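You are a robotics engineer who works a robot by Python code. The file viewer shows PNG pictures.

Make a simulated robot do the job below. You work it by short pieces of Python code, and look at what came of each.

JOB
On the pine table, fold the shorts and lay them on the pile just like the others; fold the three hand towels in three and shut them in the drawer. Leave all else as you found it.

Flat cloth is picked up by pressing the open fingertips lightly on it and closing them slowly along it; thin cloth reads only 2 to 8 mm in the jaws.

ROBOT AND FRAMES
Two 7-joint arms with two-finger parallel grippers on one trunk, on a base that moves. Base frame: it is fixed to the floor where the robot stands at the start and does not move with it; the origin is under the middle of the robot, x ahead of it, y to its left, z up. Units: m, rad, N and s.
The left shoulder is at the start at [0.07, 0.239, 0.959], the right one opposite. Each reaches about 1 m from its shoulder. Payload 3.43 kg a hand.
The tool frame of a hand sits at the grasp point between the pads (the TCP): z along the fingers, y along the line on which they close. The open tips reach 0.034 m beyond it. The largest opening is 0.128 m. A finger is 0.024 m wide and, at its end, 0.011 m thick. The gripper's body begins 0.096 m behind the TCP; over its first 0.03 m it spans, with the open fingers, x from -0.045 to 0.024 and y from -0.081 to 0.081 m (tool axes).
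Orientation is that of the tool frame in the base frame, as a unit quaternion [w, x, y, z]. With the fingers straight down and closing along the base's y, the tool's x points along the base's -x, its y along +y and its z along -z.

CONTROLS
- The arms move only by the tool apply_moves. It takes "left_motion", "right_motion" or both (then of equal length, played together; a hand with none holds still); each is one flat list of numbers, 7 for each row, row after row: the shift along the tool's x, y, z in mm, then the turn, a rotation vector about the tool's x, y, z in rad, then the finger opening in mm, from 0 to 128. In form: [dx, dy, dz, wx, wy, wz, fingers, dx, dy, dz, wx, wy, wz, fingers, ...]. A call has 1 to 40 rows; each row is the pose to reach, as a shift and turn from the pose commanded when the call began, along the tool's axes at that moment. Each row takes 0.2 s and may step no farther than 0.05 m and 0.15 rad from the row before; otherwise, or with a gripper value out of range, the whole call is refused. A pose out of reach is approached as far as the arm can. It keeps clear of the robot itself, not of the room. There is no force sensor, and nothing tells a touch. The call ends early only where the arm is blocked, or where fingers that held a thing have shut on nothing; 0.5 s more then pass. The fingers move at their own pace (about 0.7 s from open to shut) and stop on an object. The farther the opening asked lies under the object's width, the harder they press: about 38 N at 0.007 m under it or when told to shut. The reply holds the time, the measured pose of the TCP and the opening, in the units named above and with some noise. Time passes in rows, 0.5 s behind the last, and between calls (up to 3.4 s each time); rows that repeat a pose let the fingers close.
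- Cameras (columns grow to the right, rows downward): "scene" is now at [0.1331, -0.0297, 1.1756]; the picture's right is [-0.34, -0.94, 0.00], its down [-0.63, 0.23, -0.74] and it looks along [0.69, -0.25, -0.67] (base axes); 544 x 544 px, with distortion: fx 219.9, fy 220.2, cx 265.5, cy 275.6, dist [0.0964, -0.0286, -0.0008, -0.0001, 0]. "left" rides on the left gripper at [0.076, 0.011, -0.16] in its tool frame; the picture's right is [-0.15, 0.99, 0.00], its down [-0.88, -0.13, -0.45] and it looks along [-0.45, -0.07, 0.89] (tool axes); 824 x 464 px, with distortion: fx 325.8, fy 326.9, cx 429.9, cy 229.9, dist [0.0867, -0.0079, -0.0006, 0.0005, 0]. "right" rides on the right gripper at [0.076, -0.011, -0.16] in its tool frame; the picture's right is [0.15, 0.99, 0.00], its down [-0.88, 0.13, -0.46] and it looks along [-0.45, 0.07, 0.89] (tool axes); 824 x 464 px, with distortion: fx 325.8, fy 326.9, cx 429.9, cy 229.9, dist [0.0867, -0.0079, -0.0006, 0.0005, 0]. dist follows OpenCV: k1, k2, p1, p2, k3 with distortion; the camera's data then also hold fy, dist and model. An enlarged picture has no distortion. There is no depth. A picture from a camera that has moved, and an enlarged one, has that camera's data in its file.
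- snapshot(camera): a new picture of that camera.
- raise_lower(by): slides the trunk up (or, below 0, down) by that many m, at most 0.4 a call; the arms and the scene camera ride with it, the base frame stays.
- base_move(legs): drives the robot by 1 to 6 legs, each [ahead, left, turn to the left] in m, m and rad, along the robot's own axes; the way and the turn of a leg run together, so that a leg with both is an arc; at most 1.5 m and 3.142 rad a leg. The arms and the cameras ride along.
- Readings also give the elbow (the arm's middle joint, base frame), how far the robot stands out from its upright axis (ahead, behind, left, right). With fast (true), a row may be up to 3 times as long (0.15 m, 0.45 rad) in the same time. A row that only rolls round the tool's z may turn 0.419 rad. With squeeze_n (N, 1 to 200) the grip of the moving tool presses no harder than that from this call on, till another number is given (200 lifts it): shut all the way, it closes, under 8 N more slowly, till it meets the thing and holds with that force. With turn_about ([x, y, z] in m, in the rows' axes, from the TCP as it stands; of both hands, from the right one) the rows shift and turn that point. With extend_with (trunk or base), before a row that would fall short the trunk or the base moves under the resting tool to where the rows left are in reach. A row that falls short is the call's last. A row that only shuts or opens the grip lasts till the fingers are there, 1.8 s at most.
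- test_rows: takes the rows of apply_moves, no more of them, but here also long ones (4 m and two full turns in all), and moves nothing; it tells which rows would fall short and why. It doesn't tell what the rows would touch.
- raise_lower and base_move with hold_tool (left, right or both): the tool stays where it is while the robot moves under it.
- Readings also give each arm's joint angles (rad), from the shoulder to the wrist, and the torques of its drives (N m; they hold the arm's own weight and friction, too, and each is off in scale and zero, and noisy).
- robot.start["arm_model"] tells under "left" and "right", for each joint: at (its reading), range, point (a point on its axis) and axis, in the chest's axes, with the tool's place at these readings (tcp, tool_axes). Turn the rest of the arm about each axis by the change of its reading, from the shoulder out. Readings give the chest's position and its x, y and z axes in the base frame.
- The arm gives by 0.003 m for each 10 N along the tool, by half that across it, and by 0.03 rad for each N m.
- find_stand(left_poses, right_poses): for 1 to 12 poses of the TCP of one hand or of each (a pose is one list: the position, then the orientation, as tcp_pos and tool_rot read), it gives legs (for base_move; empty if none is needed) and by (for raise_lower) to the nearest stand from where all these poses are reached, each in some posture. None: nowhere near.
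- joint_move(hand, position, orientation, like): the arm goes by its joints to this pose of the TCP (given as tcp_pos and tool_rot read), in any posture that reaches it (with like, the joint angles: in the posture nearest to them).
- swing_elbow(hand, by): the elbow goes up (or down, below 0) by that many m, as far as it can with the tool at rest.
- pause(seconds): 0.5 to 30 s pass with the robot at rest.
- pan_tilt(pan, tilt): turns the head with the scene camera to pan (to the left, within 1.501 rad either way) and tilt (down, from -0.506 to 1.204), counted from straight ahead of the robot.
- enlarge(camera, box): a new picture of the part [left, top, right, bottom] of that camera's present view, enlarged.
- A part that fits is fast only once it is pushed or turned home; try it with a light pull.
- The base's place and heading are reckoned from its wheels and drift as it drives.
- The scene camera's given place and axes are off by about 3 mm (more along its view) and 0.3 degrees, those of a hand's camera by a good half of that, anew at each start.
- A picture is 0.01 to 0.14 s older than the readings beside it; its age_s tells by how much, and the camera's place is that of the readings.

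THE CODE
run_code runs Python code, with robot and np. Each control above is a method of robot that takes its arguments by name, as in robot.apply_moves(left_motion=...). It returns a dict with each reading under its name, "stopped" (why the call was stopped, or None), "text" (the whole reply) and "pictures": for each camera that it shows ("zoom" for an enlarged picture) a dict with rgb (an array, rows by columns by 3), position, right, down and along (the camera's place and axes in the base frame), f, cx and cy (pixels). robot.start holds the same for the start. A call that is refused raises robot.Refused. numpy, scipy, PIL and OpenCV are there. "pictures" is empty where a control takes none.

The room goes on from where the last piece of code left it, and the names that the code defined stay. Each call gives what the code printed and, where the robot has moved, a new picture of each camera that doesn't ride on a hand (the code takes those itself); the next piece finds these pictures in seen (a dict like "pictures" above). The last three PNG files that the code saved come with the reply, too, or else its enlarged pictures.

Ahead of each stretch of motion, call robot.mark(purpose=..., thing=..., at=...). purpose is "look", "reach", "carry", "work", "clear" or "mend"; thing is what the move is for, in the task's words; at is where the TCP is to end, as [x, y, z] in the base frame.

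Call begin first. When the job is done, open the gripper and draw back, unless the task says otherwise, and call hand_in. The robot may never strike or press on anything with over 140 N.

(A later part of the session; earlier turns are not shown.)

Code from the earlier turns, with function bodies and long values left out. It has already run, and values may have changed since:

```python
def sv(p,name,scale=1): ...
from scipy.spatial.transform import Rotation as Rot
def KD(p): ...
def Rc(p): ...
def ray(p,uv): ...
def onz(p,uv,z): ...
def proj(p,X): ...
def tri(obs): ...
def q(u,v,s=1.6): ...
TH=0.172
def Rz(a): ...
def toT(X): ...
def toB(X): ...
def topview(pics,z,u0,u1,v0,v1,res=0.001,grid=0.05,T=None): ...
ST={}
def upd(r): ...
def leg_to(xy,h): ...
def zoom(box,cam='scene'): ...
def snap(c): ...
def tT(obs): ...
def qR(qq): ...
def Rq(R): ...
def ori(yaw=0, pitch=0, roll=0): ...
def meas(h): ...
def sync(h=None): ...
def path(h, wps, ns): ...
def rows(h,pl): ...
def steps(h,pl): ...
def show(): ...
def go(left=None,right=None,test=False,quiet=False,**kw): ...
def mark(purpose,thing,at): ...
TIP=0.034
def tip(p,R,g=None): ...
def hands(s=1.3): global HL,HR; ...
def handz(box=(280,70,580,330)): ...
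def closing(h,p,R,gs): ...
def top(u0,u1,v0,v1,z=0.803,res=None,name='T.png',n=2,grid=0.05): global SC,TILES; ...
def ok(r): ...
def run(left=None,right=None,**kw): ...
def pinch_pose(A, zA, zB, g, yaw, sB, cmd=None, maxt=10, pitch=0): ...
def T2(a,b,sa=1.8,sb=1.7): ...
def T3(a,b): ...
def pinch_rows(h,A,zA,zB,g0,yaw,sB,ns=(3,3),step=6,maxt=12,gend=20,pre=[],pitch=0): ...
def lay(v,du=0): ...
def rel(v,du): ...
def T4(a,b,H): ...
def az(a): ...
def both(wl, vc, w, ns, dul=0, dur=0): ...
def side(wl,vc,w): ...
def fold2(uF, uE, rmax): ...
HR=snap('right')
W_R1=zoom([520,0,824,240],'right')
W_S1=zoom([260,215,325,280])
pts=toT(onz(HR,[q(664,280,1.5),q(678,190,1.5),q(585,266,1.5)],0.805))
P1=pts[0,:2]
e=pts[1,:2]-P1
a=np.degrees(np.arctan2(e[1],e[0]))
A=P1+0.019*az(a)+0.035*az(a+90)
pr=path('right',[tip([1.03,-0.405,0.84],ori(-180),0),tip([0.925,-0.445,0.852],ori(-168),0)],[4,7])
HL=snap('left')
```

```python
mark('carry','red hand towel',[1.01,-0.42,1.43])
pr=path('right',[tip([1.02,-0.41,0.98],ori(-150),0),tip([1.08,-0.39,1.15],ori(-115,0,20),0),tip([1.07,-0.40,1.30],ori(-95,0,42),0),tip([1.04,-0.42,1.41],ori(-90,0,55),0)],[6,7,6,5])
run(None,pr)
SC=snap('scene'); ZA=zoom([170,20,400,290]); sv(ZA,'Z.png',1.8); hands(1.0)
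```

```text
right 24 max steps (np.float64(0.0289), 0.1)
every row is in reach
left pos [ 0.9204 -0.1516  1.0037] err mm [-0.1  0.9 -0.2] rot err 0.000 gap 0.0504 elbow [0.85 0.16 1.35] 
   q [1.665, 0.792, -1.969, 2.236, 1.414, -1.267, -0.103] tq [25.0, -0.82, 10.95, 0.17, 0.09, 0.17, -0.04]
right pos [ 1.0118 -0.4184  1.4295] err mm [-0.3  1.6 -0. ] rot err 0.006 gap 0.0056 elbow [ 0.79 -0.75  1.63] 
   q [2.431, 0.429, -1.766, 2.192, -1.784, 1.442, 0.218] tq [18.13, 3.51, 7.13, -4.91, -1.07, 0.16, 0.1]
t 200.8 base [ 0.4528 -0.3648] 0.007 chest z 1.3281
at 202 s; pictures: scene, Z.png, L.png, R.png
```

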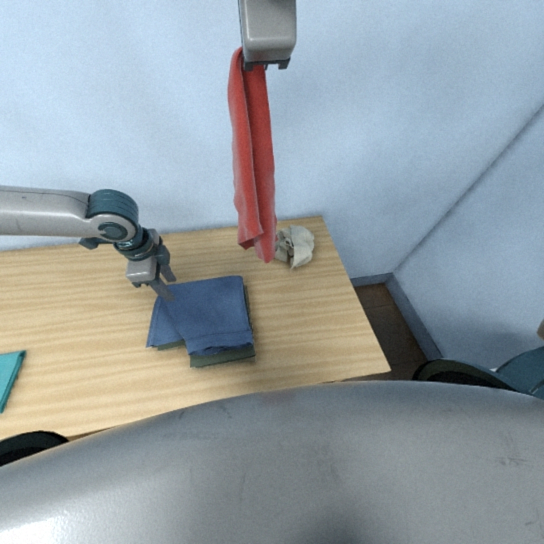

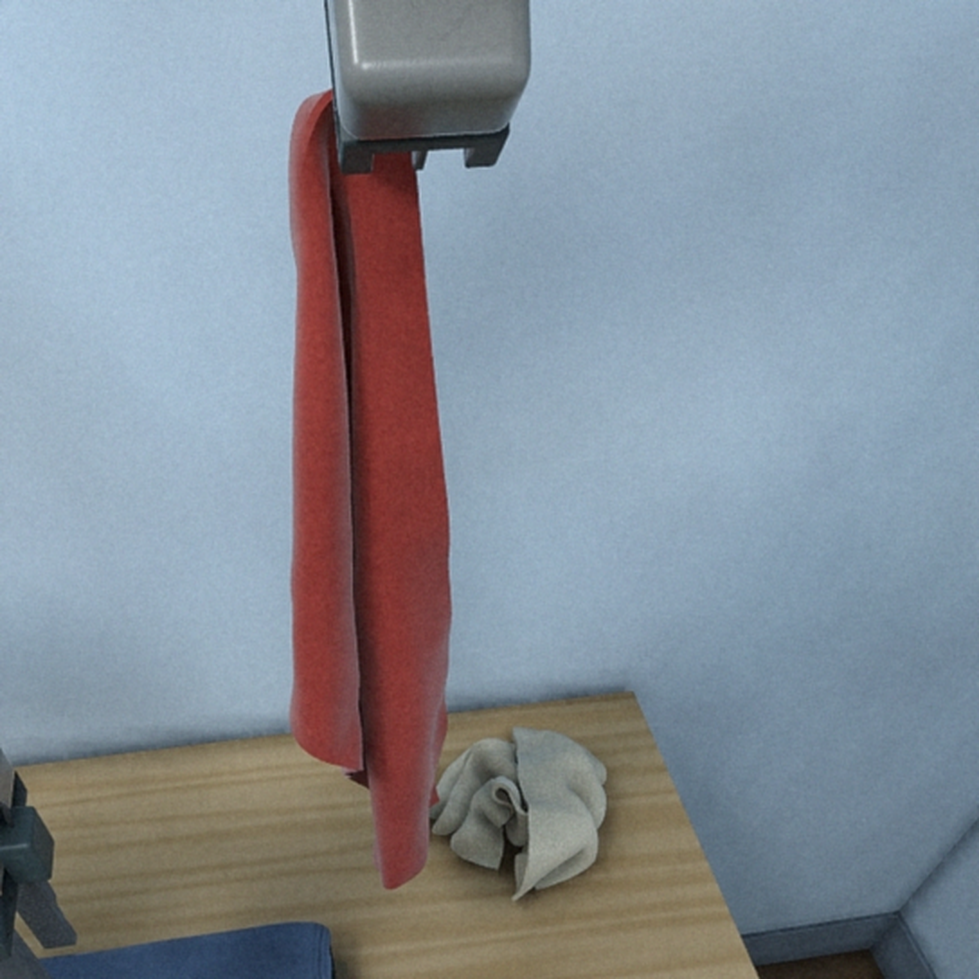

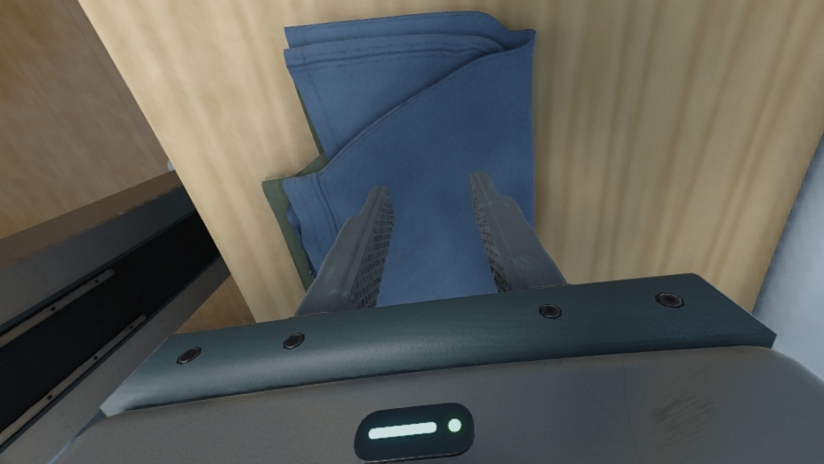

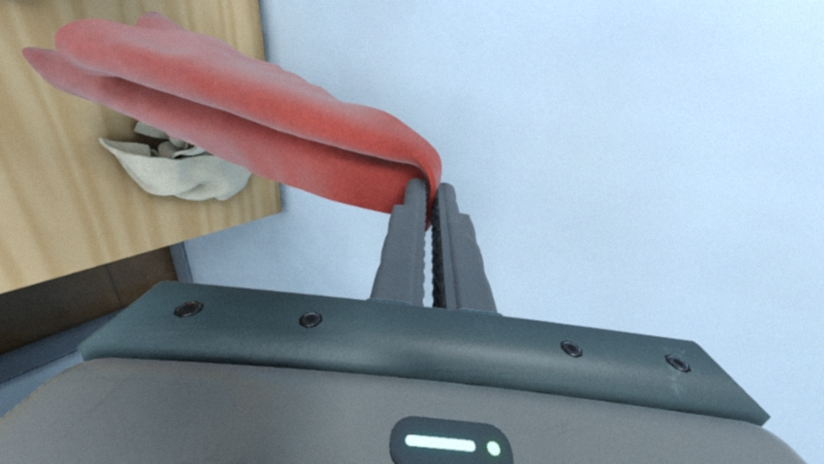

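```python
print('bottom',tT([(ZA,q(392,888,1.8)),(HR,(24,48))]))
mark('reach','red hand towel',[1.0,-0.17,1.17])
pr=path('right',[tip([1.02,-0.42,1.42],ori(0,0,55),0)],[16])
pl=path('left',[tip([1.0,-0.18,1.16],ori(-90,68),70)],[16])
run(pl,pr)
SC=snap('scene'); ZA=zoom([150,20,380,290]); sv(ZA,'Z.png',1.8); hands(1.4)
```

```text
bottom (array([ 0.9737, -0.4083,  0.9566]), [0.0011, 0.0011])
left 16 max steps (np.float64(0.0117), 0.074)
right 16 max steps (np.float64(0.0019), 0.098)
every row is in reach
left pos [ 1.0001 -0.1486  1.1716] err mm [ 0.1 -0.1 -1.1] rot err 0.004 gap 0.0683 elbow [0.72 0.26 1.29] 
   q [1.346, 1.171, -1.461, 1.871, 2.59, -0.899, -1.344] tq [21.16, 4.45, 12.78, 0.01, 0.67, 0.36, -0.13]
right pos [ 1.0211 -0.4474  1.4387] err mm [ 1.1  0.5 -0.8] rot err 0.003 gap 0.0056 elbow [ 0.83 -0.89  1.43] 
   q [1.878, 0.801, -1.332, 1.731, -0.778, 1.141, -2.122] tq [22.55, 0.04, 9.92, -1.39, 0.54, -1.13, 0.05]
t 207.3 base [ 0.4528 -0.3648] 0.007 chest z 1.3284
at 209 s; pictures: scene, Z.png, L.png, R.png
```

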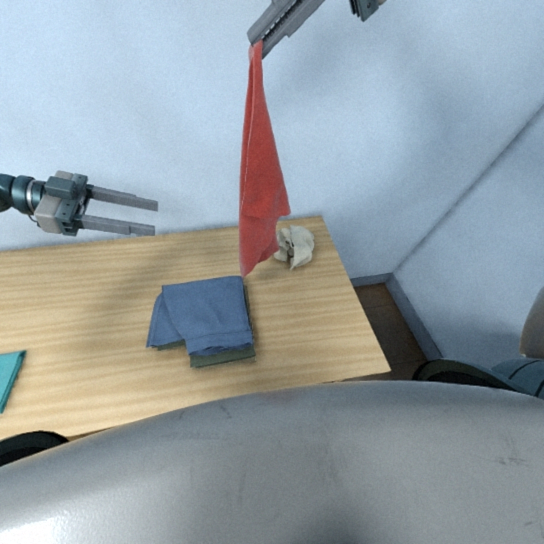

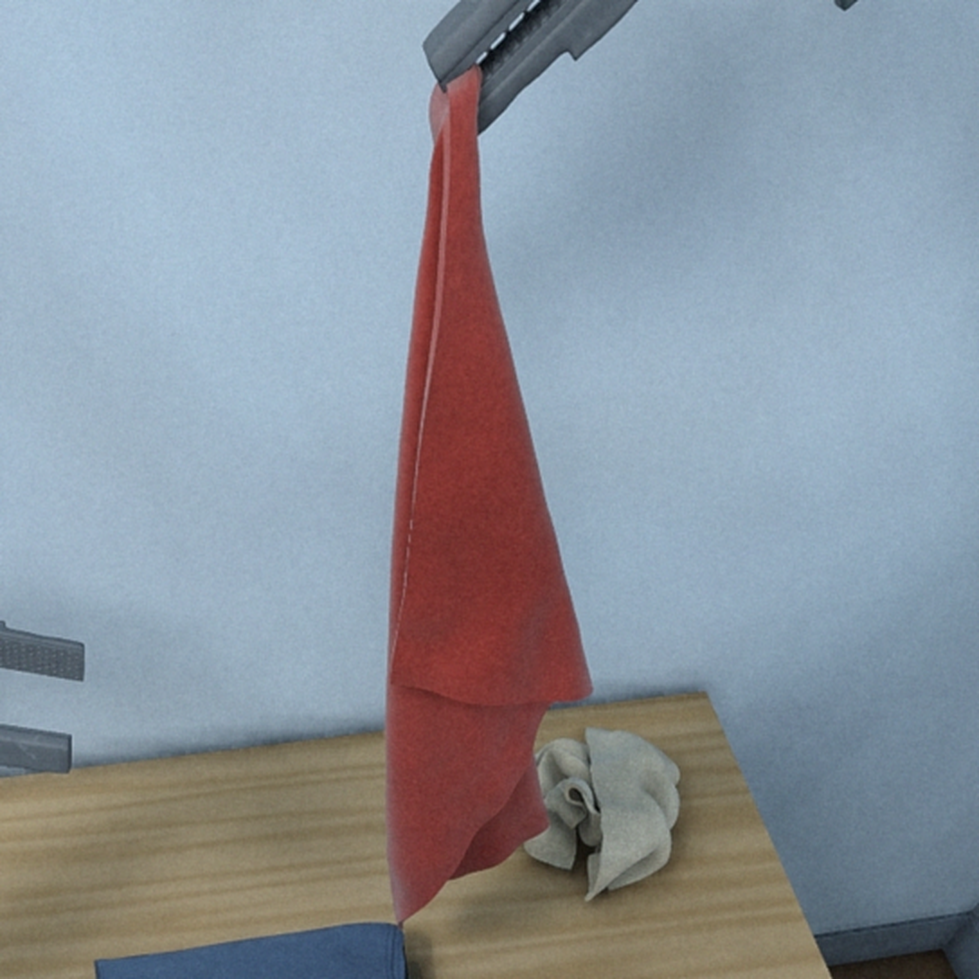

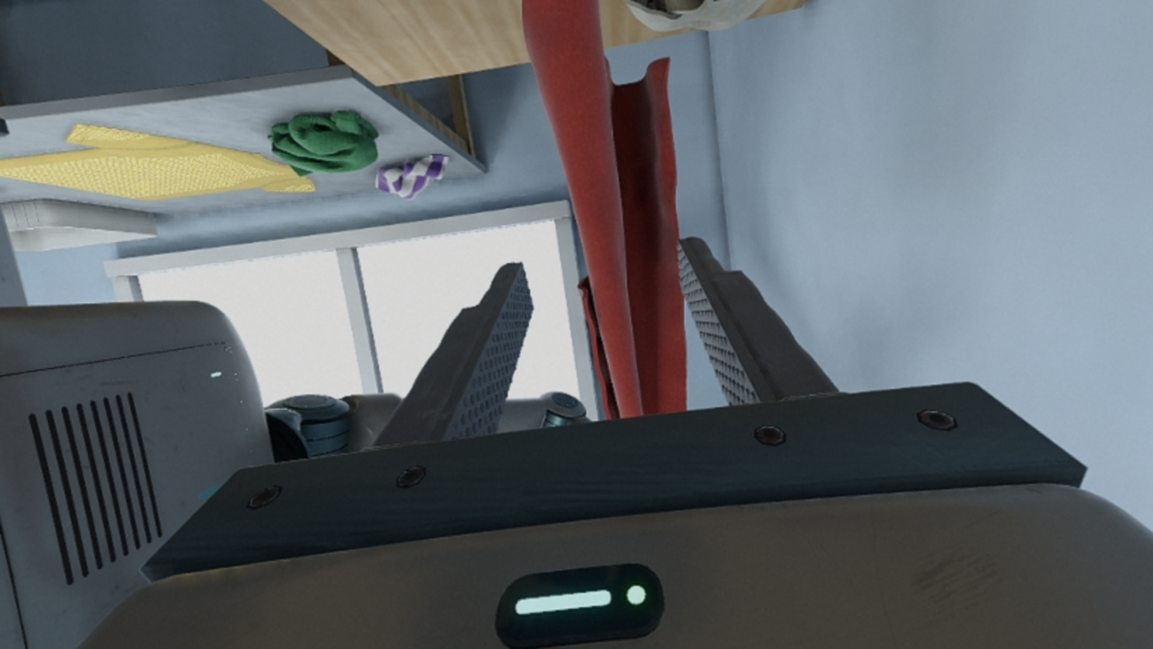

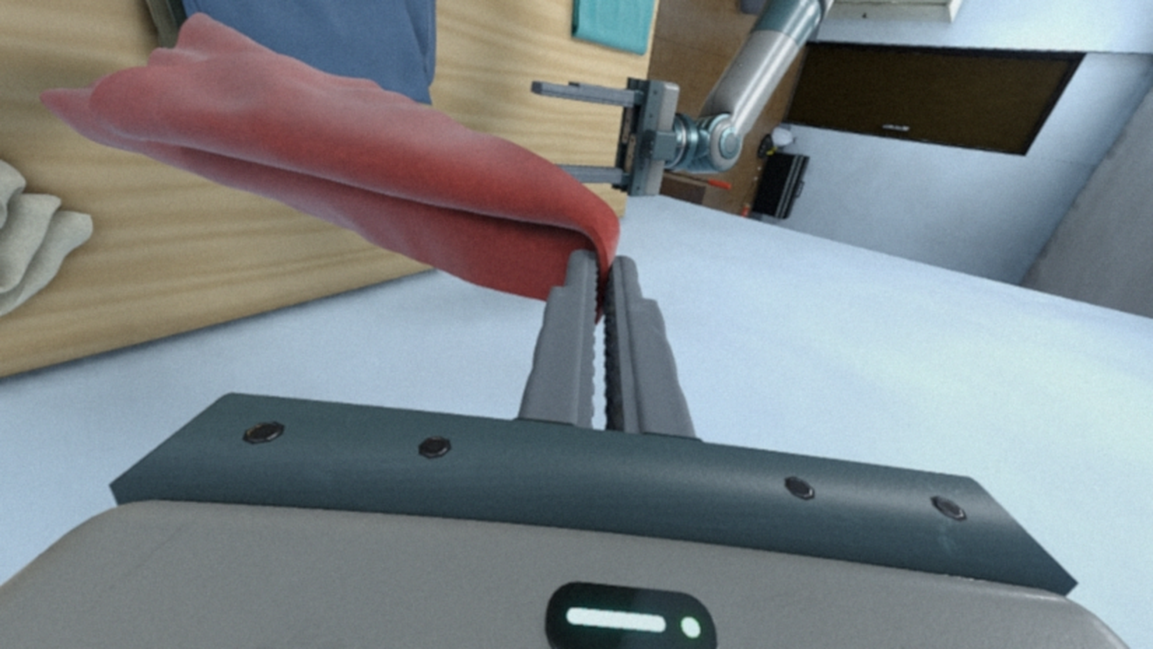

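```python
ZL=zoom([370,130,510,310],'left'); sv(ZL,'L.png',1.6)
ZB=zoom([215,160,305,250]); sv(ZB,'Z.png',1.6)
print('P2',tT([(ZA,q(389,683,1.8)),(HL,q(583,281,1.4))]))
print('bottom',tT([(ZA,q(401,923,1.8)),(HR,q(195,14,1.4))]))
```

```text
P2 (array([ 0.9792, -0.3695,  1.163 ]), [0.0065, 0.0065])
bottom (array([ 0.9588, -0.3631,  0.9306]), [0.0101, 0.0101])
at 210 s; pictures: L.png, Z.png
```

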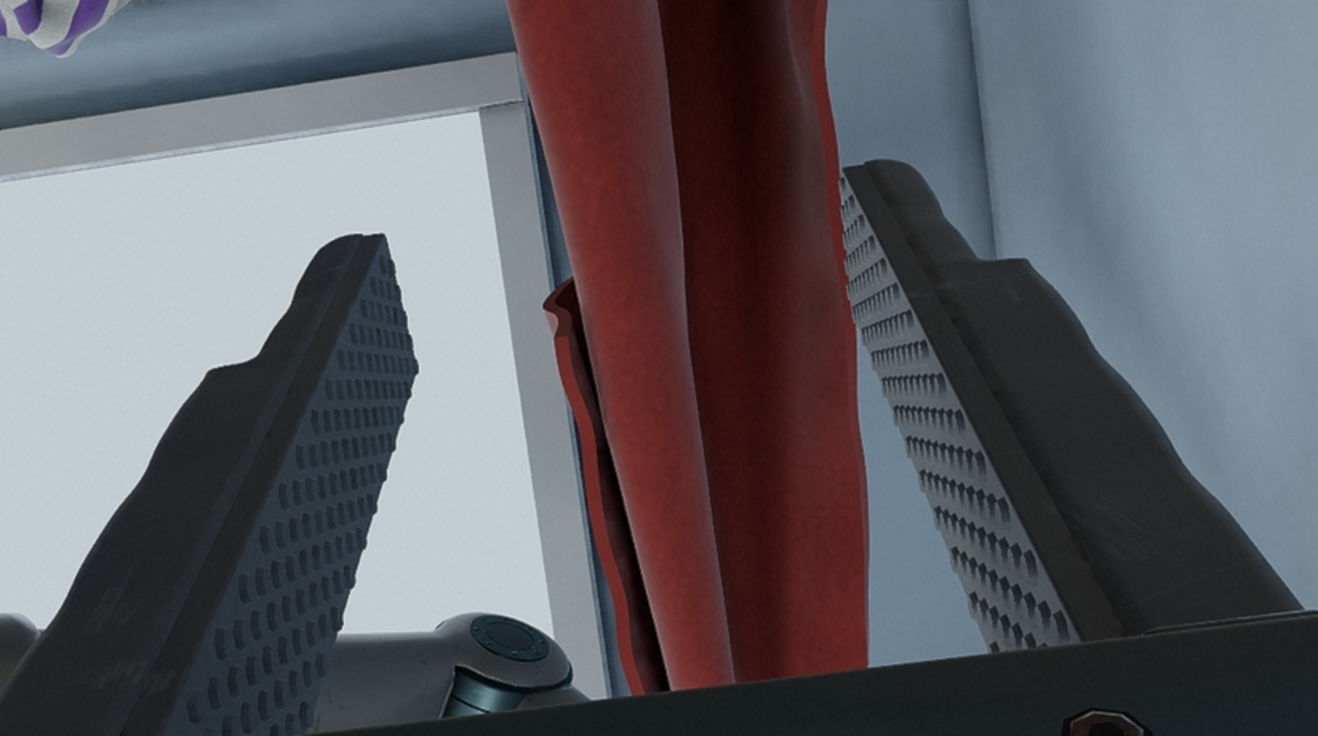

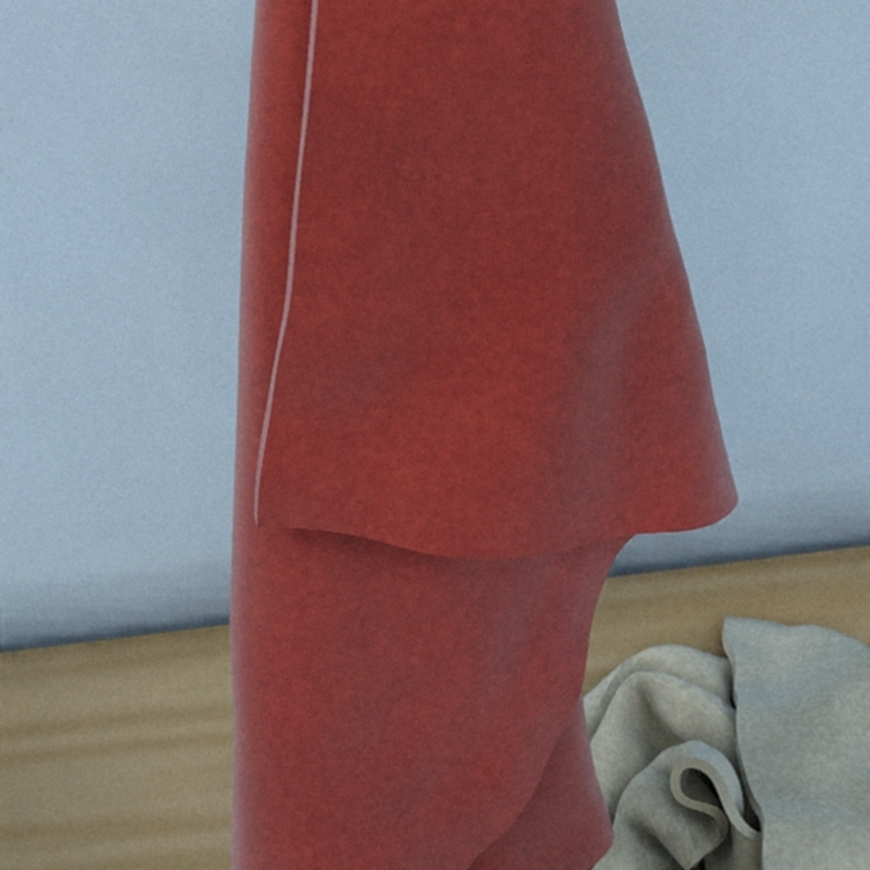

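```python
print('P2',tT([(ZB,q(256,523,1.6)),(ZL,q(556,338,1.6))]))
def onv(p,uv,v):
    d=toT(ray(p,uv)); o=toT(p['position']); return o+((v-o[1])/d[:,1])[:,None]*d
def onu(p,uv,u):
    d=toT(ray(p,uv)); o=toT(p['position']); return o+((u-o[0])/d[:,0])[:,None]*d
print('flute near side',onv(ZL,[q(510,0,1.6),q(550,170,1.6),q(585,320,1.6)],-0.385))
print('flute far side',onv(ZL,[q(660,0,1.6),q(685,320,1.6)],-0.385))
print('edge',onv(ZL,[q(556,338,1.6),q(590,470,1.6),q(635,690,1.6)],-0.375))
print('flap bottom',onu(ZB,[q(256,523,1.6),q(340,535,1.6),q(450,556,1.6),q(735,510,1.6),q(290,290,1.6)],0.98))
print('left silhouette',onu(ZB,[q(236,523,1.6),q(232,700,1.6),q(235,860,1.6)],0.99))
```

```text
P2 (array([ 0.9705, -0.3751,  1.173 ]), [0.0002, 0.0002])
flute near side [[ 0.9698 -0.385   1.0705]
 [ 0.9747 -0.385   1.1223]
 [ 0.979  -0.385   1.1688]]
flute far side [[ 1.0145 -0.385   1.0771]
 [ 1.0094 -0.385   1.1729]]
edge [[ 0.9704 -0.375   1.1728]
 [ 0.9751 -0.375   1.2137]
 [ 0.9794 -0.375   1.283 ]]
flap bottom [[ 0.98   -0.3752  1.1648]
 [ 0.98   -0.3952  1.1582]
 [ 0.98   -0.4223  1.1477]
 [ 0.98   -0.4945  1.153 ]
 [ 0.98   -0.3884  1.2289]]
left silhouette [[ 0.99   -0.3704  1.1564]
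 [ 0.99   -0.3632  1.0947]
 [ 0.99   -0.3574  1.0273]]
at 210 s; pictures: none, as the robot has not moved
```

```python
mark('reach','red hand towel',[0.975,-0.372,1.128])
Rg=ori(-90,78)
pl=path('left',[tip([0.925,-0.32,1.128],Rg,80),tip([0.917,-0.402,1.122],Rg,80),tip([0.94,-0.407,1.122],Rg,80),tip([0.978,-0.407,1.125],Rg,80)],[6,4,2,4])
run(pl)
ZL=zoom([330,100,560,330],'left'); sv(ZL,'L.png',1.6)
ZB=zoom([205,160,305,260]); sv(ZB,'Z.png',1.6)
```

```text
left 16 max steps (np.float64(0.0316), 0.029)
every row is in reach
left pos [ 0.978  -0.3742  1.1322] err mm [-0.  -0.5  0.1] rot err 0.001 gap 0.0804 elbow [0.83 0.16 1.22] 
   q [1.223, 0.792, -1.524, 2.011, 2.449, -0.367, -1.239] tq [26.24, 4.62, 12.23, 1.76, 0.34, 0.52, 0.0]
right pos [ 1.0208 -0.4482  1.4388] err mm [ 0.8 -0.4 -0.7] rot err 0.003 gap 0.0056 elbow [ 0.83 -0.89  1.44] 
   q [1.892, 0.803, -1.351, 1.733, -0.766, 1.134, -2.129] tq [22.9, -0.13, 9.86, -1.58, 0.56, -1.06, 0.04]
t 214.1 base [ 0.4528 -0.3648] 0.007 chest z 1.3282
at 215 s; pictures: scene, L.png, Z.png
```

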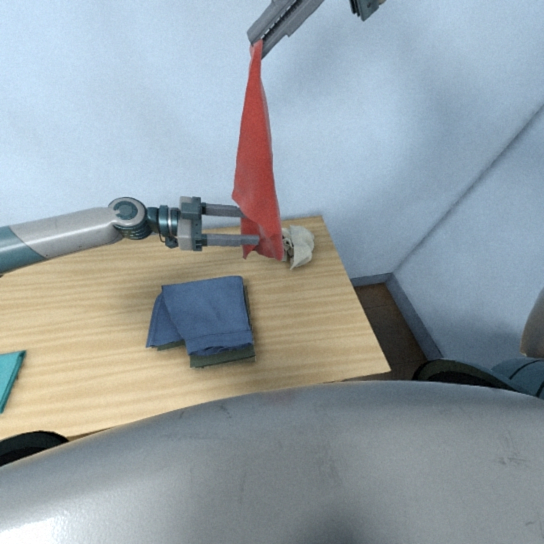

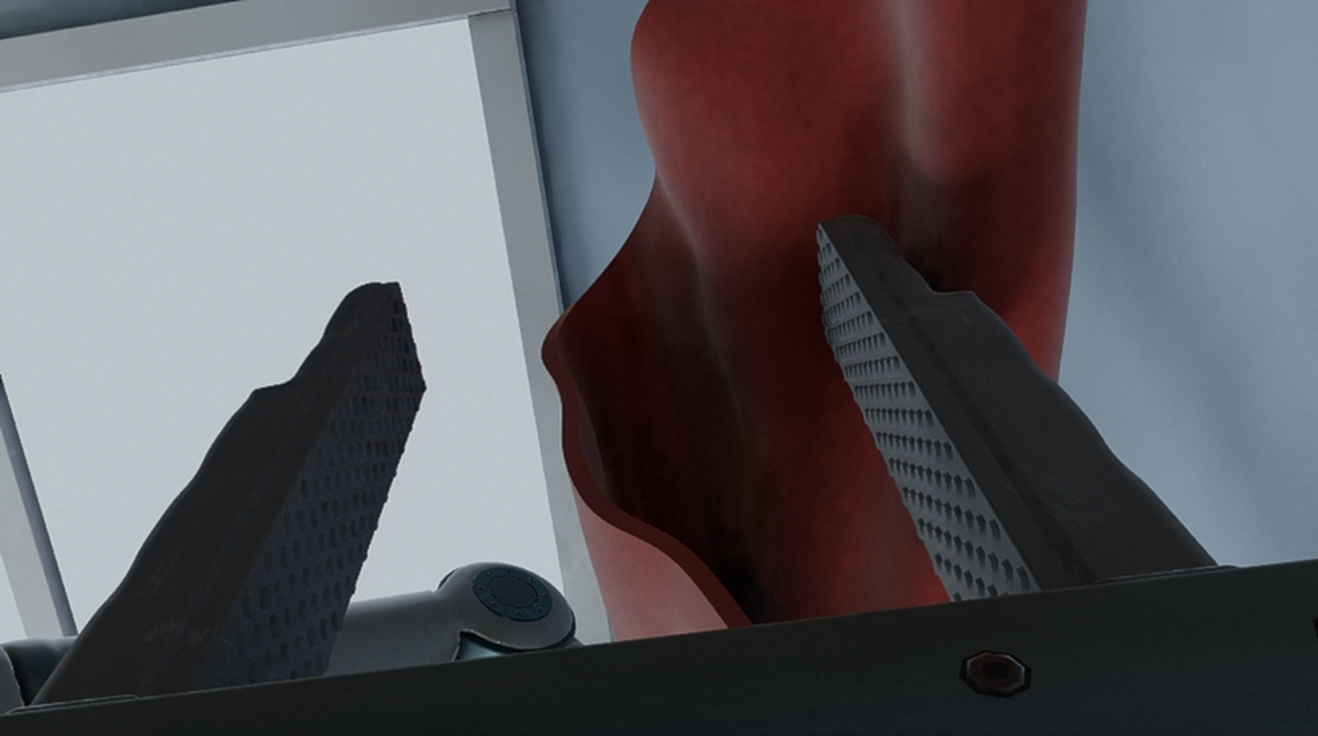

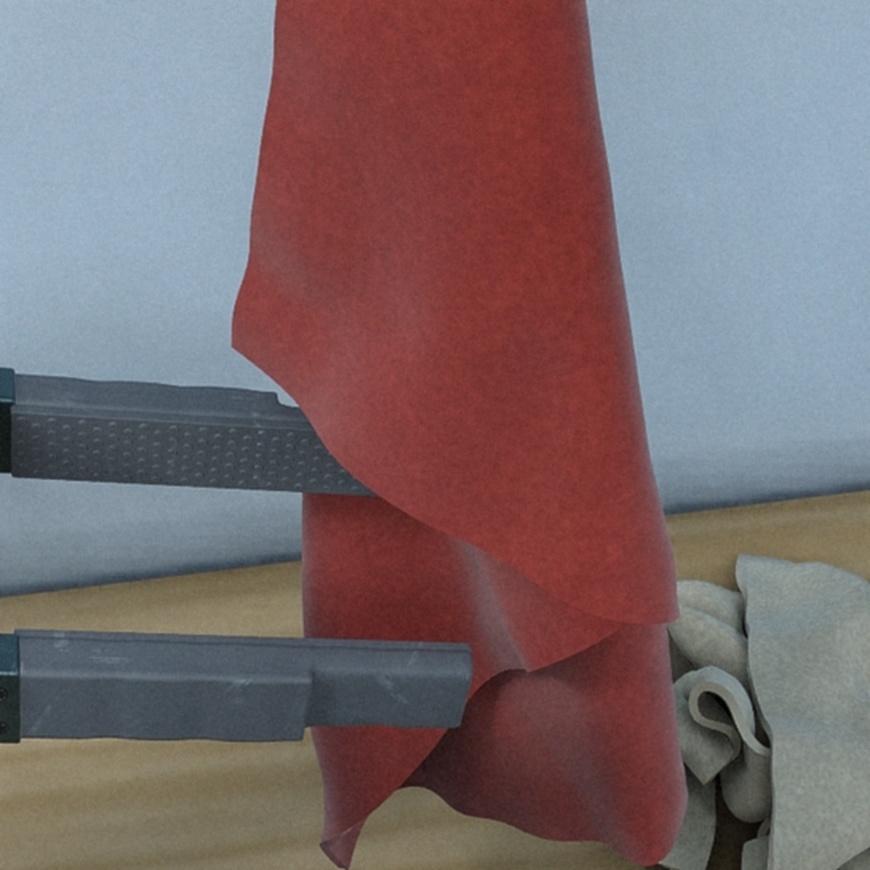

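```python
def match_curve(pa,ptsA,pb,curveB,tr=(0.3,0.9)):
    # for each pixel in pa find the depth whose projection in pb lies on the polyline curveB
    C=np.array(curveB,float); D=np.vstack([np.linspace(C[i],C[i+1],60) for i in range(len(C)-1)])
    for uv in ptsA:
        d=ray(pa,[uv])[0]; t=np.linspace(*tr,1500); X=pa['position']+t[:,None]*d
        P=proj(pb,X); dist=np.linalg.norm(P[:,None]-D[None],axis=2).min(1); i=dist.argmin()
        print(toT(X[i]),'px',P[i].round(0),'err',dist[i].round(1))
cb=[q(*p,1.6) for p in((548,350),(568,400),(575,460),(605,510),(670,545),(740,625),(800,720))]
match_curve(ZB,[q(*p,1.6) for p in((233,347),(275,380),(310,420),(350,470),(400,512),(470,545))],ZL,cb)
d=toT(ray(ZB,[q(233,347,1.6)]))[0];o=toT(ZB['position'])
for t in np.arange(0.48,0.58,0.01):
    X=o+t*d; print(X,round(np.linalg.norm(X-[1.02,-0.42,1.42]),3),(proj(ZL,toB(X))*1.6).round())
```

```text
[ 1.0026 -0.3582  1.1891] px [501. 452.] err 2.2
[ 0.9976 -0.368   1.1814] px [475. 410.] err 0.3
[ 0.9911 -0.3759  1.1724] px [446. 371.] err 0.6
[ 0.9806 -0.3849  1.1632] px [405. 333.] err 0.2
[ 0.9703 -0.3968  1.1561] px [368. 302.] err 0.5
[ 0.9667 -0.4152  1.1448] px [355. 253.] err 0.3
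[ 0.9558 -0.3598  1.2263] 0.213 [[558. 931.]]
[ 0.9637 -0.3595  1.2201] 0.216 [[596. 898.]]
[ 0.9715 -0.3593  1.2139] 0.22 [[635. 865.]]
[ 0.9793 -0.359   1.2077] 0.225 [[675. 830.]]
[ 0.9871 -0.3587  1.2014] 0.229 [[717. 795.]]
[ 0.995  -0.3585  1.1952] 0.234 [[759. 759.]]
[ 1.0028 -0.3582  1.189 ] 0.24 [[802. 722.]]
[ 1.0106 -0.3579  1.1828] 0.245 [[847. 684.]]
[ 1.0184 -0.3577  1.1766] 0.251 [[893. 645.]]
[ 1.0263 -0.3574  1.1703] 0.257 [[940. 604.]]
at 215 s; pictures: none, as the robot has not moved
```

```python
pl=path('left',[tip([0.99,-0.403,1.16],Rg,80),tip([0.992,-0.396,1.198],Rg,80)],[3,3])
run(pl)
ZL=zoom([330,100,560,330],'left'); sv(ZL,'L.png',1.6)
ZB=zoom([205,150,305,250]); sv(ZB,'Z.png',1.6)
```

```text
left 6 max steps (np.float64(0.0133), 0.0)
every row is in reach
left pos [ 0.9924 -0.3623  1.205 ] err mm [ 0.4  0.4 -0.1] rot err 0.003 gap 0.0804 elbow [0.83 0.17 1.26] 
   q [1.333, 0.82, -1.461, 2.021, 2.423, -0.436, -1.065] tq [25.76, 3.67, 13.33, 0.49, 0.46, 0.56, -0.05]
right pos [ 1.0209 -0.4481  1.4388] err mm [ 0.9 -0.3 -0.7] rot err 0.003 gap 0.0056 elbow [ 0.83 -0.89  1.44] 
   q [1.892, 0.803, -1.351, 1.733, -0.766, 1.133, -2.129] tq [22.48, 0.28, 9.93, -1.73, 0.56, -1.01, 0.05]
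t 220.3 base [ 0.4528 -0.3648] 0.007 chest z 1.3286
at 221 s; pictures: scene, L.png, Z.png
```

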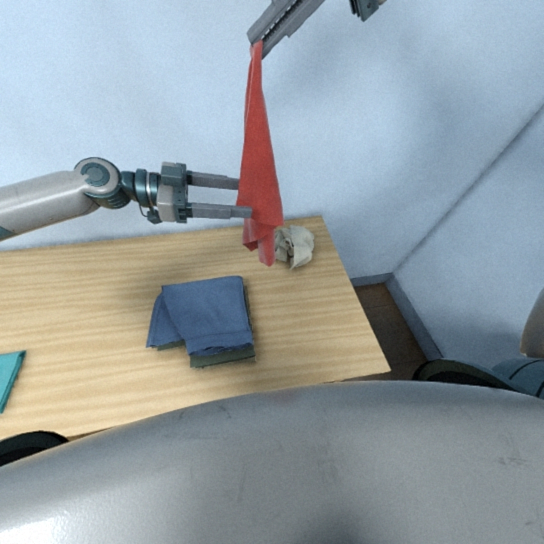

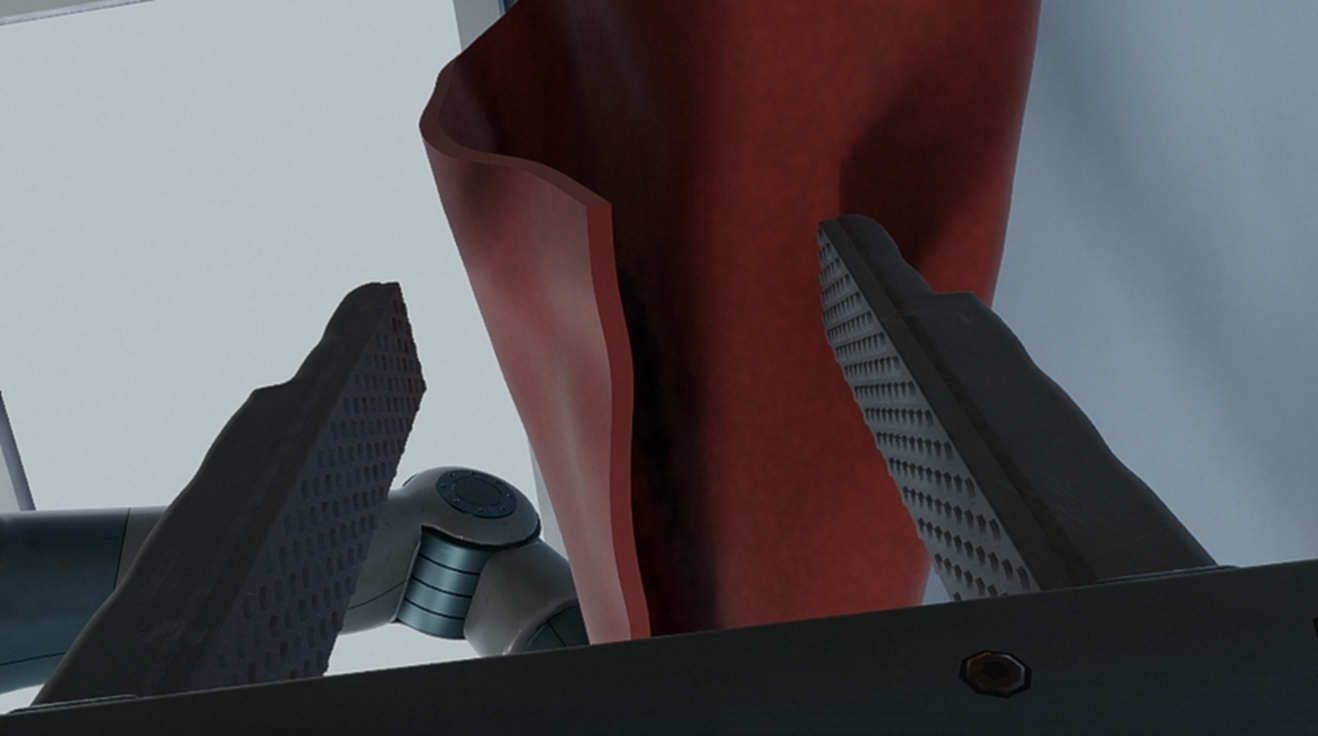

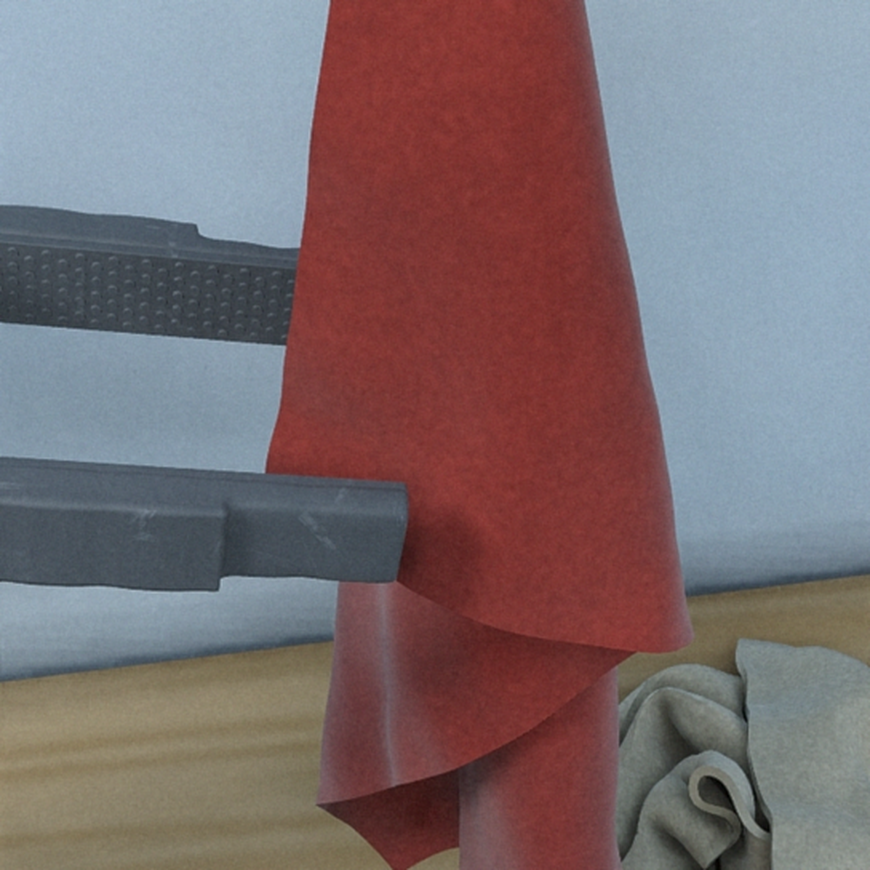

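```python
match_curve(ZB,[q(*p,1.6) for p in((268,472),(280,410),(297,270))],ZL,[q(*p,1.6) for p in((600,207),(606,280),(620,370),(622,500),(640,640))])
for v in(-0.36,-0.37): print(onv(ZL,[q(600,207,1.6)],v))
```

```text
[ 0.9953 -0.3658  1.1813] px [377. 151.] err 0.5
[ 0.9947 -0.3711  1.2009] px [386. 219.] err 0.4
[ 0.9907 -0.3793  1.243 ] px [393. 349.] err 0.6
[[ 0.9958 -0.36    1.1753]]
[[ 0.9953 -0.37    1.1759]]
at 221 s; pictures: none, as the robot has not moved
```

```python
mark('reach','red hand towel',[0.992,-0.362,1.203])
c=[0.992,-0.396,1.196]
run([tip(c,Rg,g) for g in(60,40,20,0,0)],quiet=True)
print(ST['left_finger_gap'])
if ST['left_finger_gap']>0.0015:
    mark('carry','red hand towel',[0.99,-0.33,1.41])
    pl=path('left',[tip([0.995,-0.32,1.25],Rot.from_rotvec([0,0,0])*ori(-90,55,15),0),tip([1.01,-0.235,1.33],ori(-90,25,38),0),tip([1.02,-0.195,1.39],ori(-90,0,55),0)],[6,6,6])
    pr=path('right',[tip([1.02,-0.43,1.42],ori(-30,0,55),0),tip([1.02,-0.44,1.405],ori(-62,0,55),0),tip([1.02,-0.448,1.39],ori(-90,0,55),0)],[6,6,6])
    print([round(float(np.linalg.norm(a[0]+a[1].apply([0,0,TIP])-b[0]-b[1].apply([0,0,TIP]))),3) for a,b in zip(pl,pr)])
    run(pl,pr)
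hands(1.0)
```

```text
left 5 max steps (np.float64(0.002), 0.0)
every row is in reach
0.0028
[0.222, 0.217, 0.212, 0.209, 0.206, 0.204, 0.203, 0.202, 0.204, 0.207, 0.212, 0.219, 0.224, 0.23, 0.236, 0.243, 0.248, 0.253]
left 18 max steps (np.float64(0.0202), 0.109)
right 18 max steps (np.float64(0.0038), 0.093)
every row is in reach
left pos [ 0.9914 -0.194   1.4092] err mm [-0.7  1.  -0.3] rot err 0.005 gap 0.0028 elbow [0.71 0.12 1.63] 
   q [2.634, 0.674, -2.037, 2.384, 1.328, -1.236, 0.162] tq [17.96, -10.08, 7.8, -5.82, -0.56, -0.26, -0.13]
right pos [ 0.9928 -0.4476  1.4091] err mm [ 0.7  0.4 -0.4] rot err 0.003 gap 0.0056 elbow [ 0.79 -0.78  1.62] 
   q [2.435, 0.499, -1.784, 2.309, -1.812, 1.442, 0.269] tq [16.87, 1.39, 6.46, -5.42, -0.95, 0.57, 0.09]
t 227.2 base [ 0.4528 -0.3648] 0.007 chest z 1.3281
at 228 s; pictures: scene, L.png, R.png
```

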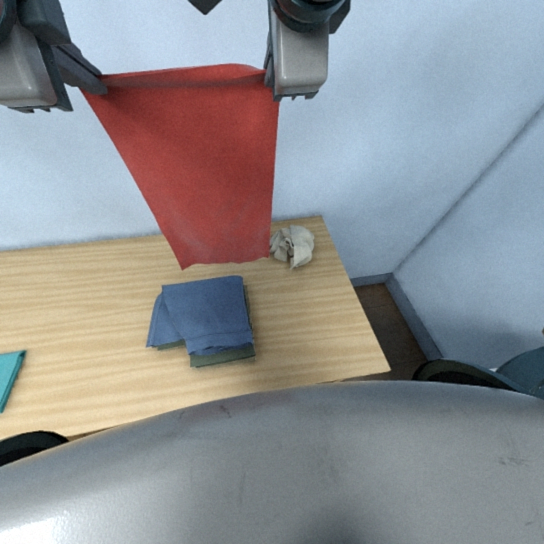

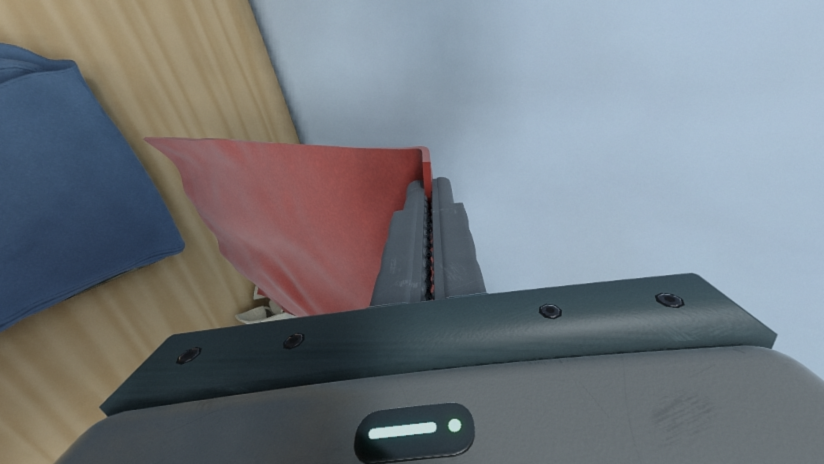

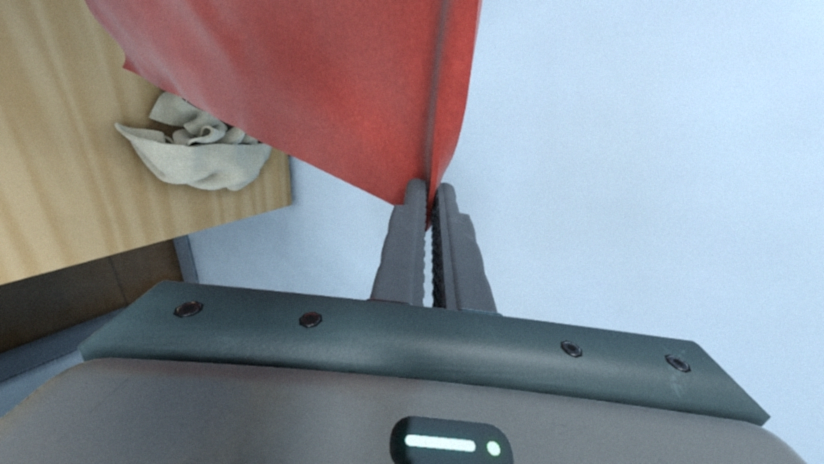

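```python
SC=snap('scene'); HL=snap('left'); HR=snap('right')
ZA=zoom([60,40,310,290]); sv(ZA,'Z.png',1.8); sv(HL,'L.png',1.0); handz((330,100,530,270))
```

```text
at 231 s; pictures: Z.png, L.png, H.png
```

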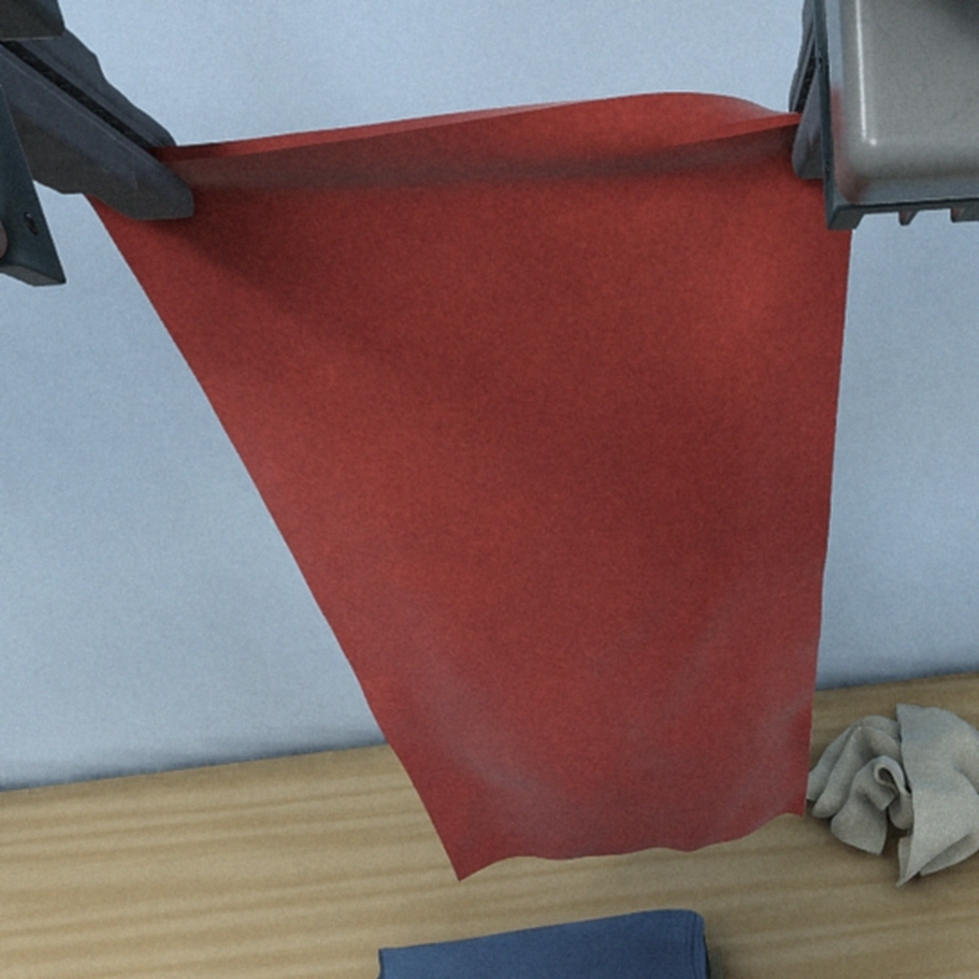

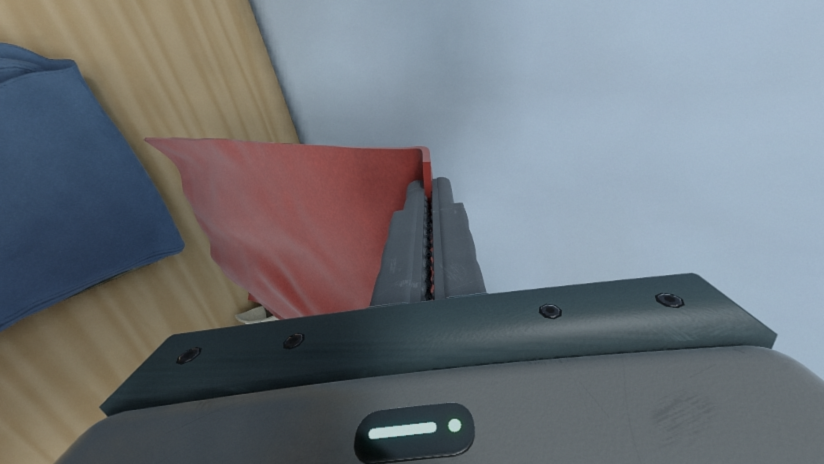

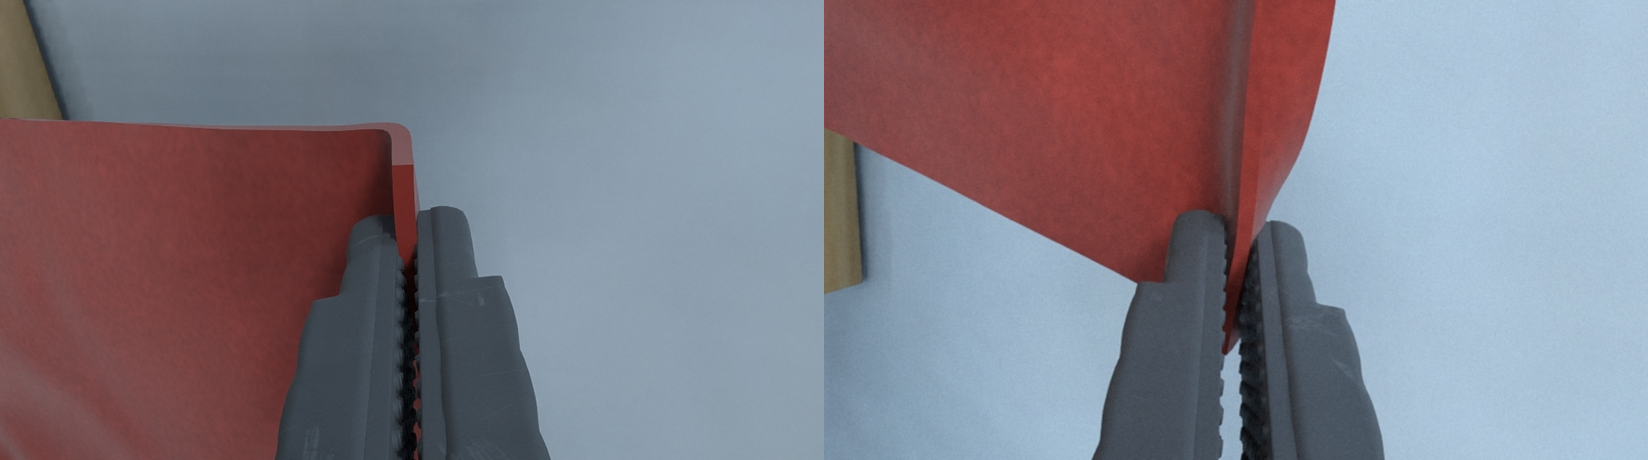

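```python
print('BL',tT([(ZA,q(459,881,1.8)),(HL,(145,139))]))
print('BR',tT([(ZA,q(804,815,1.8)),(HL,(250,298))]))
print(onu(ZA,[q(520,857,1.8),q(650,850,1.8),q(740,835,1.8),q(90,200,1.8),q(200,380,1.8),q(850,240,1.8),q(830,520,1.8)],1.02))
mark('carry','red hand towel',[0.63,0.145,0.96])
r=upd(robot.base_move(legs=[leg_to(toB([0.325,0.12,0]),TH)])); print(r['stopped']); sync(); show()
print(toT(onz(snap('scene'),[(186.5,367)],0.80)))
```

```text
BL (array([ 1.0211, -0.1656,  0.9305]), [0.0002, 0.0002])
BR (array([ 1.0416, -0.4469,  0.9362]), [0.0005, 0.0005])
[[ 1.02   -0.2196  0.9537]
 [ 1.02   -0.3193  0.9428]
 [ 1.02   -0.3919  0.9484]
 [ 1.02   -0.17    1.3826]
 [ 1.02   -0.1745  1.317 ]
 [ 1.02   -0.4608  1.3535]
 [ 1.02   -0.4563  1.2212]]
None
left pos [0.866  0.2834 1.4089] err mm [0. 0. 0.] rot err 0.000 gap 0.0028 elbow [0.58 0.6  1.63] 
   q [2.632, 0.672, -2.037, 2.382, 1.328, -1.236, 0.162] tq [17.07, -9.66, 8.15, -5.64, -0.63, -0.04, -0.1]
right pos [0.8658 0.0303 1.4093] err mm [0. 0. 0.] rot err 0.000 gap 0.0056 elbow [ 0.66 -0.3   1.62] 
   q [2.435, 0.497, -1.782, 2.309, -1.812, 1.442, 0.269] tq [16.73, 1.72, 6.3, -5.14, -0.99, 0.44, 0.06]
t 234.9 base [0.3292 0.1166] -0.003 chest z 1.3281
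[[0.6205 0.3224 0.8   ]]
at 235 s; pictures: scene
```

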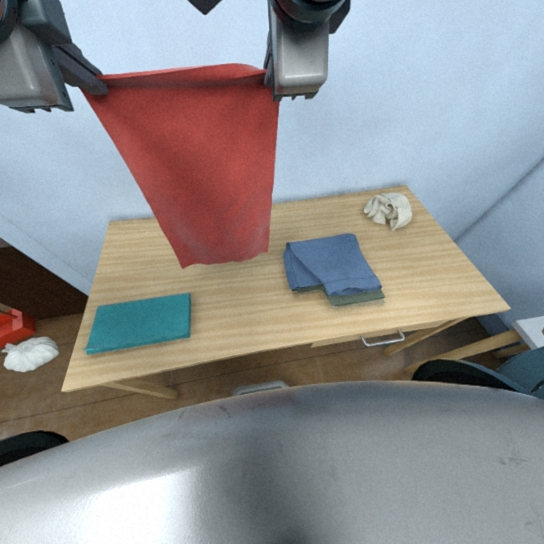

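```python
top(0.58,1.33,-0.45,0.7,z=0.81,grid=0.05)
```

```text
at 236 s; pictures: T.png
```

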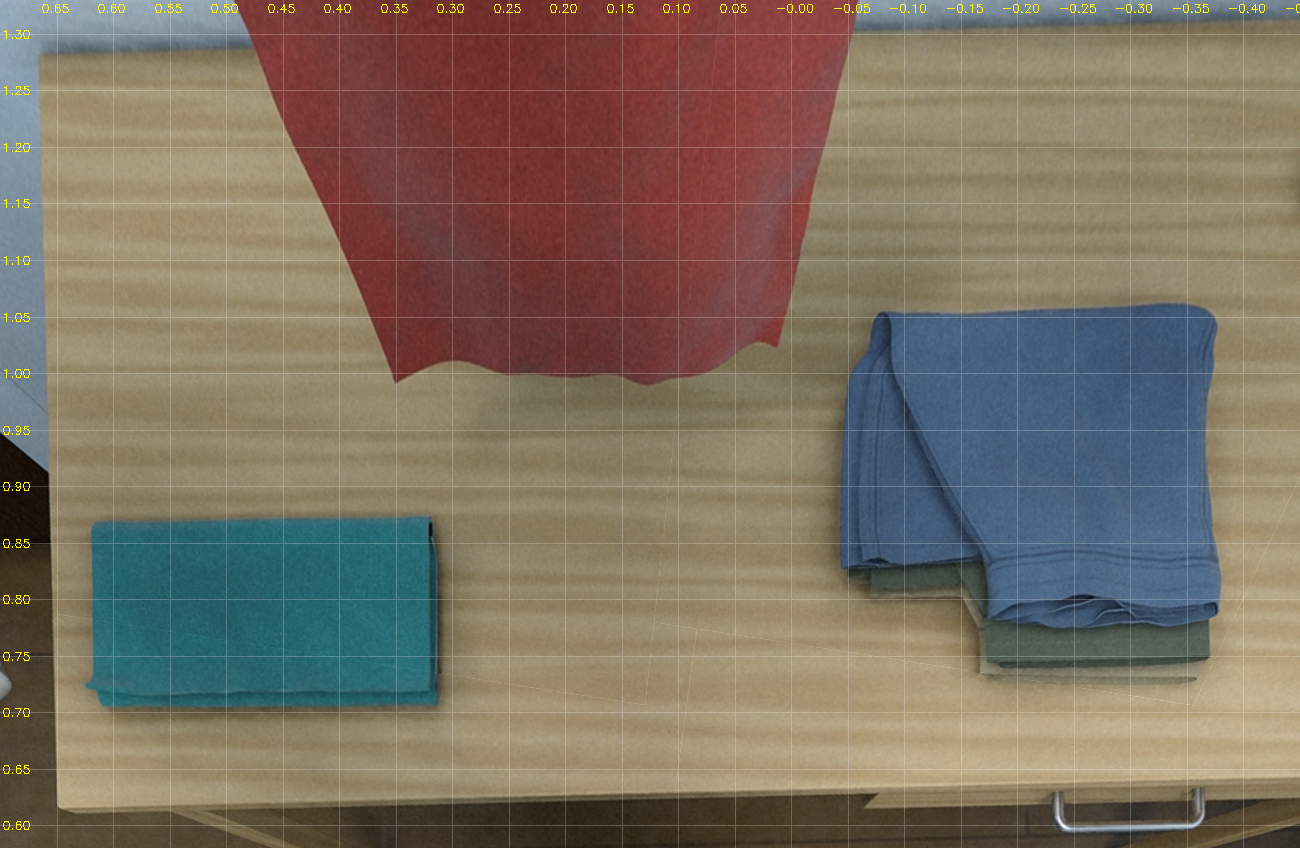

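```python
VC=0.13;W=0.251
pl,pr=both([(1.06,1.35,55,0,0.135),(1.14,1.29,52,0),(1.10,1.24,46,0),(0.96,1.105,28,0),(0.805,0.99,8,0),(0.63,0.925,-10,0)],VC,W,[7,4,3,7,7,8])
run(pl,pr)
top(0.58,1.2,-0.12,0.4,z=0.804,grid=0.02); hands(1.0)
```

```text
left 36 max steps (np.float64(0.0304), 0.05)
right 36 max steps (np.float64(0.0304), 0.05)
every row is in reach
left pos [0.6365 0.2541 0.9588] err mm [ 0.6 -1.4  0.3] rot err 0.003 gap 0.0028 elbow [0.79 0.53 1.35] 
   q [1.682, 0.471, -2.243, 2.48, 1.288, -1.045, 0.433] tq [24.57, -0.99, 8.21, 1.88, 0.34, 0.22, 0.0]
right pos [0.6359 0.0046 0.9593] err mm [-0.   0.1  0.8] rot err 0.005 gap 0.0056 elbow [ 0.8  -0.29  1.32] 
   q [1.587, 0.454, -2.108, 2.454, -1.827, 1.148, 0.438] tq [20.79, 2.9, 7.24, 3.67, 0.3, -0.13, 0.09]
t 244.8 base [0.3292 0.1165] -0.005 chest z 1.328
at 247 s; pictures: scene, T.png, L.png, R.png
```

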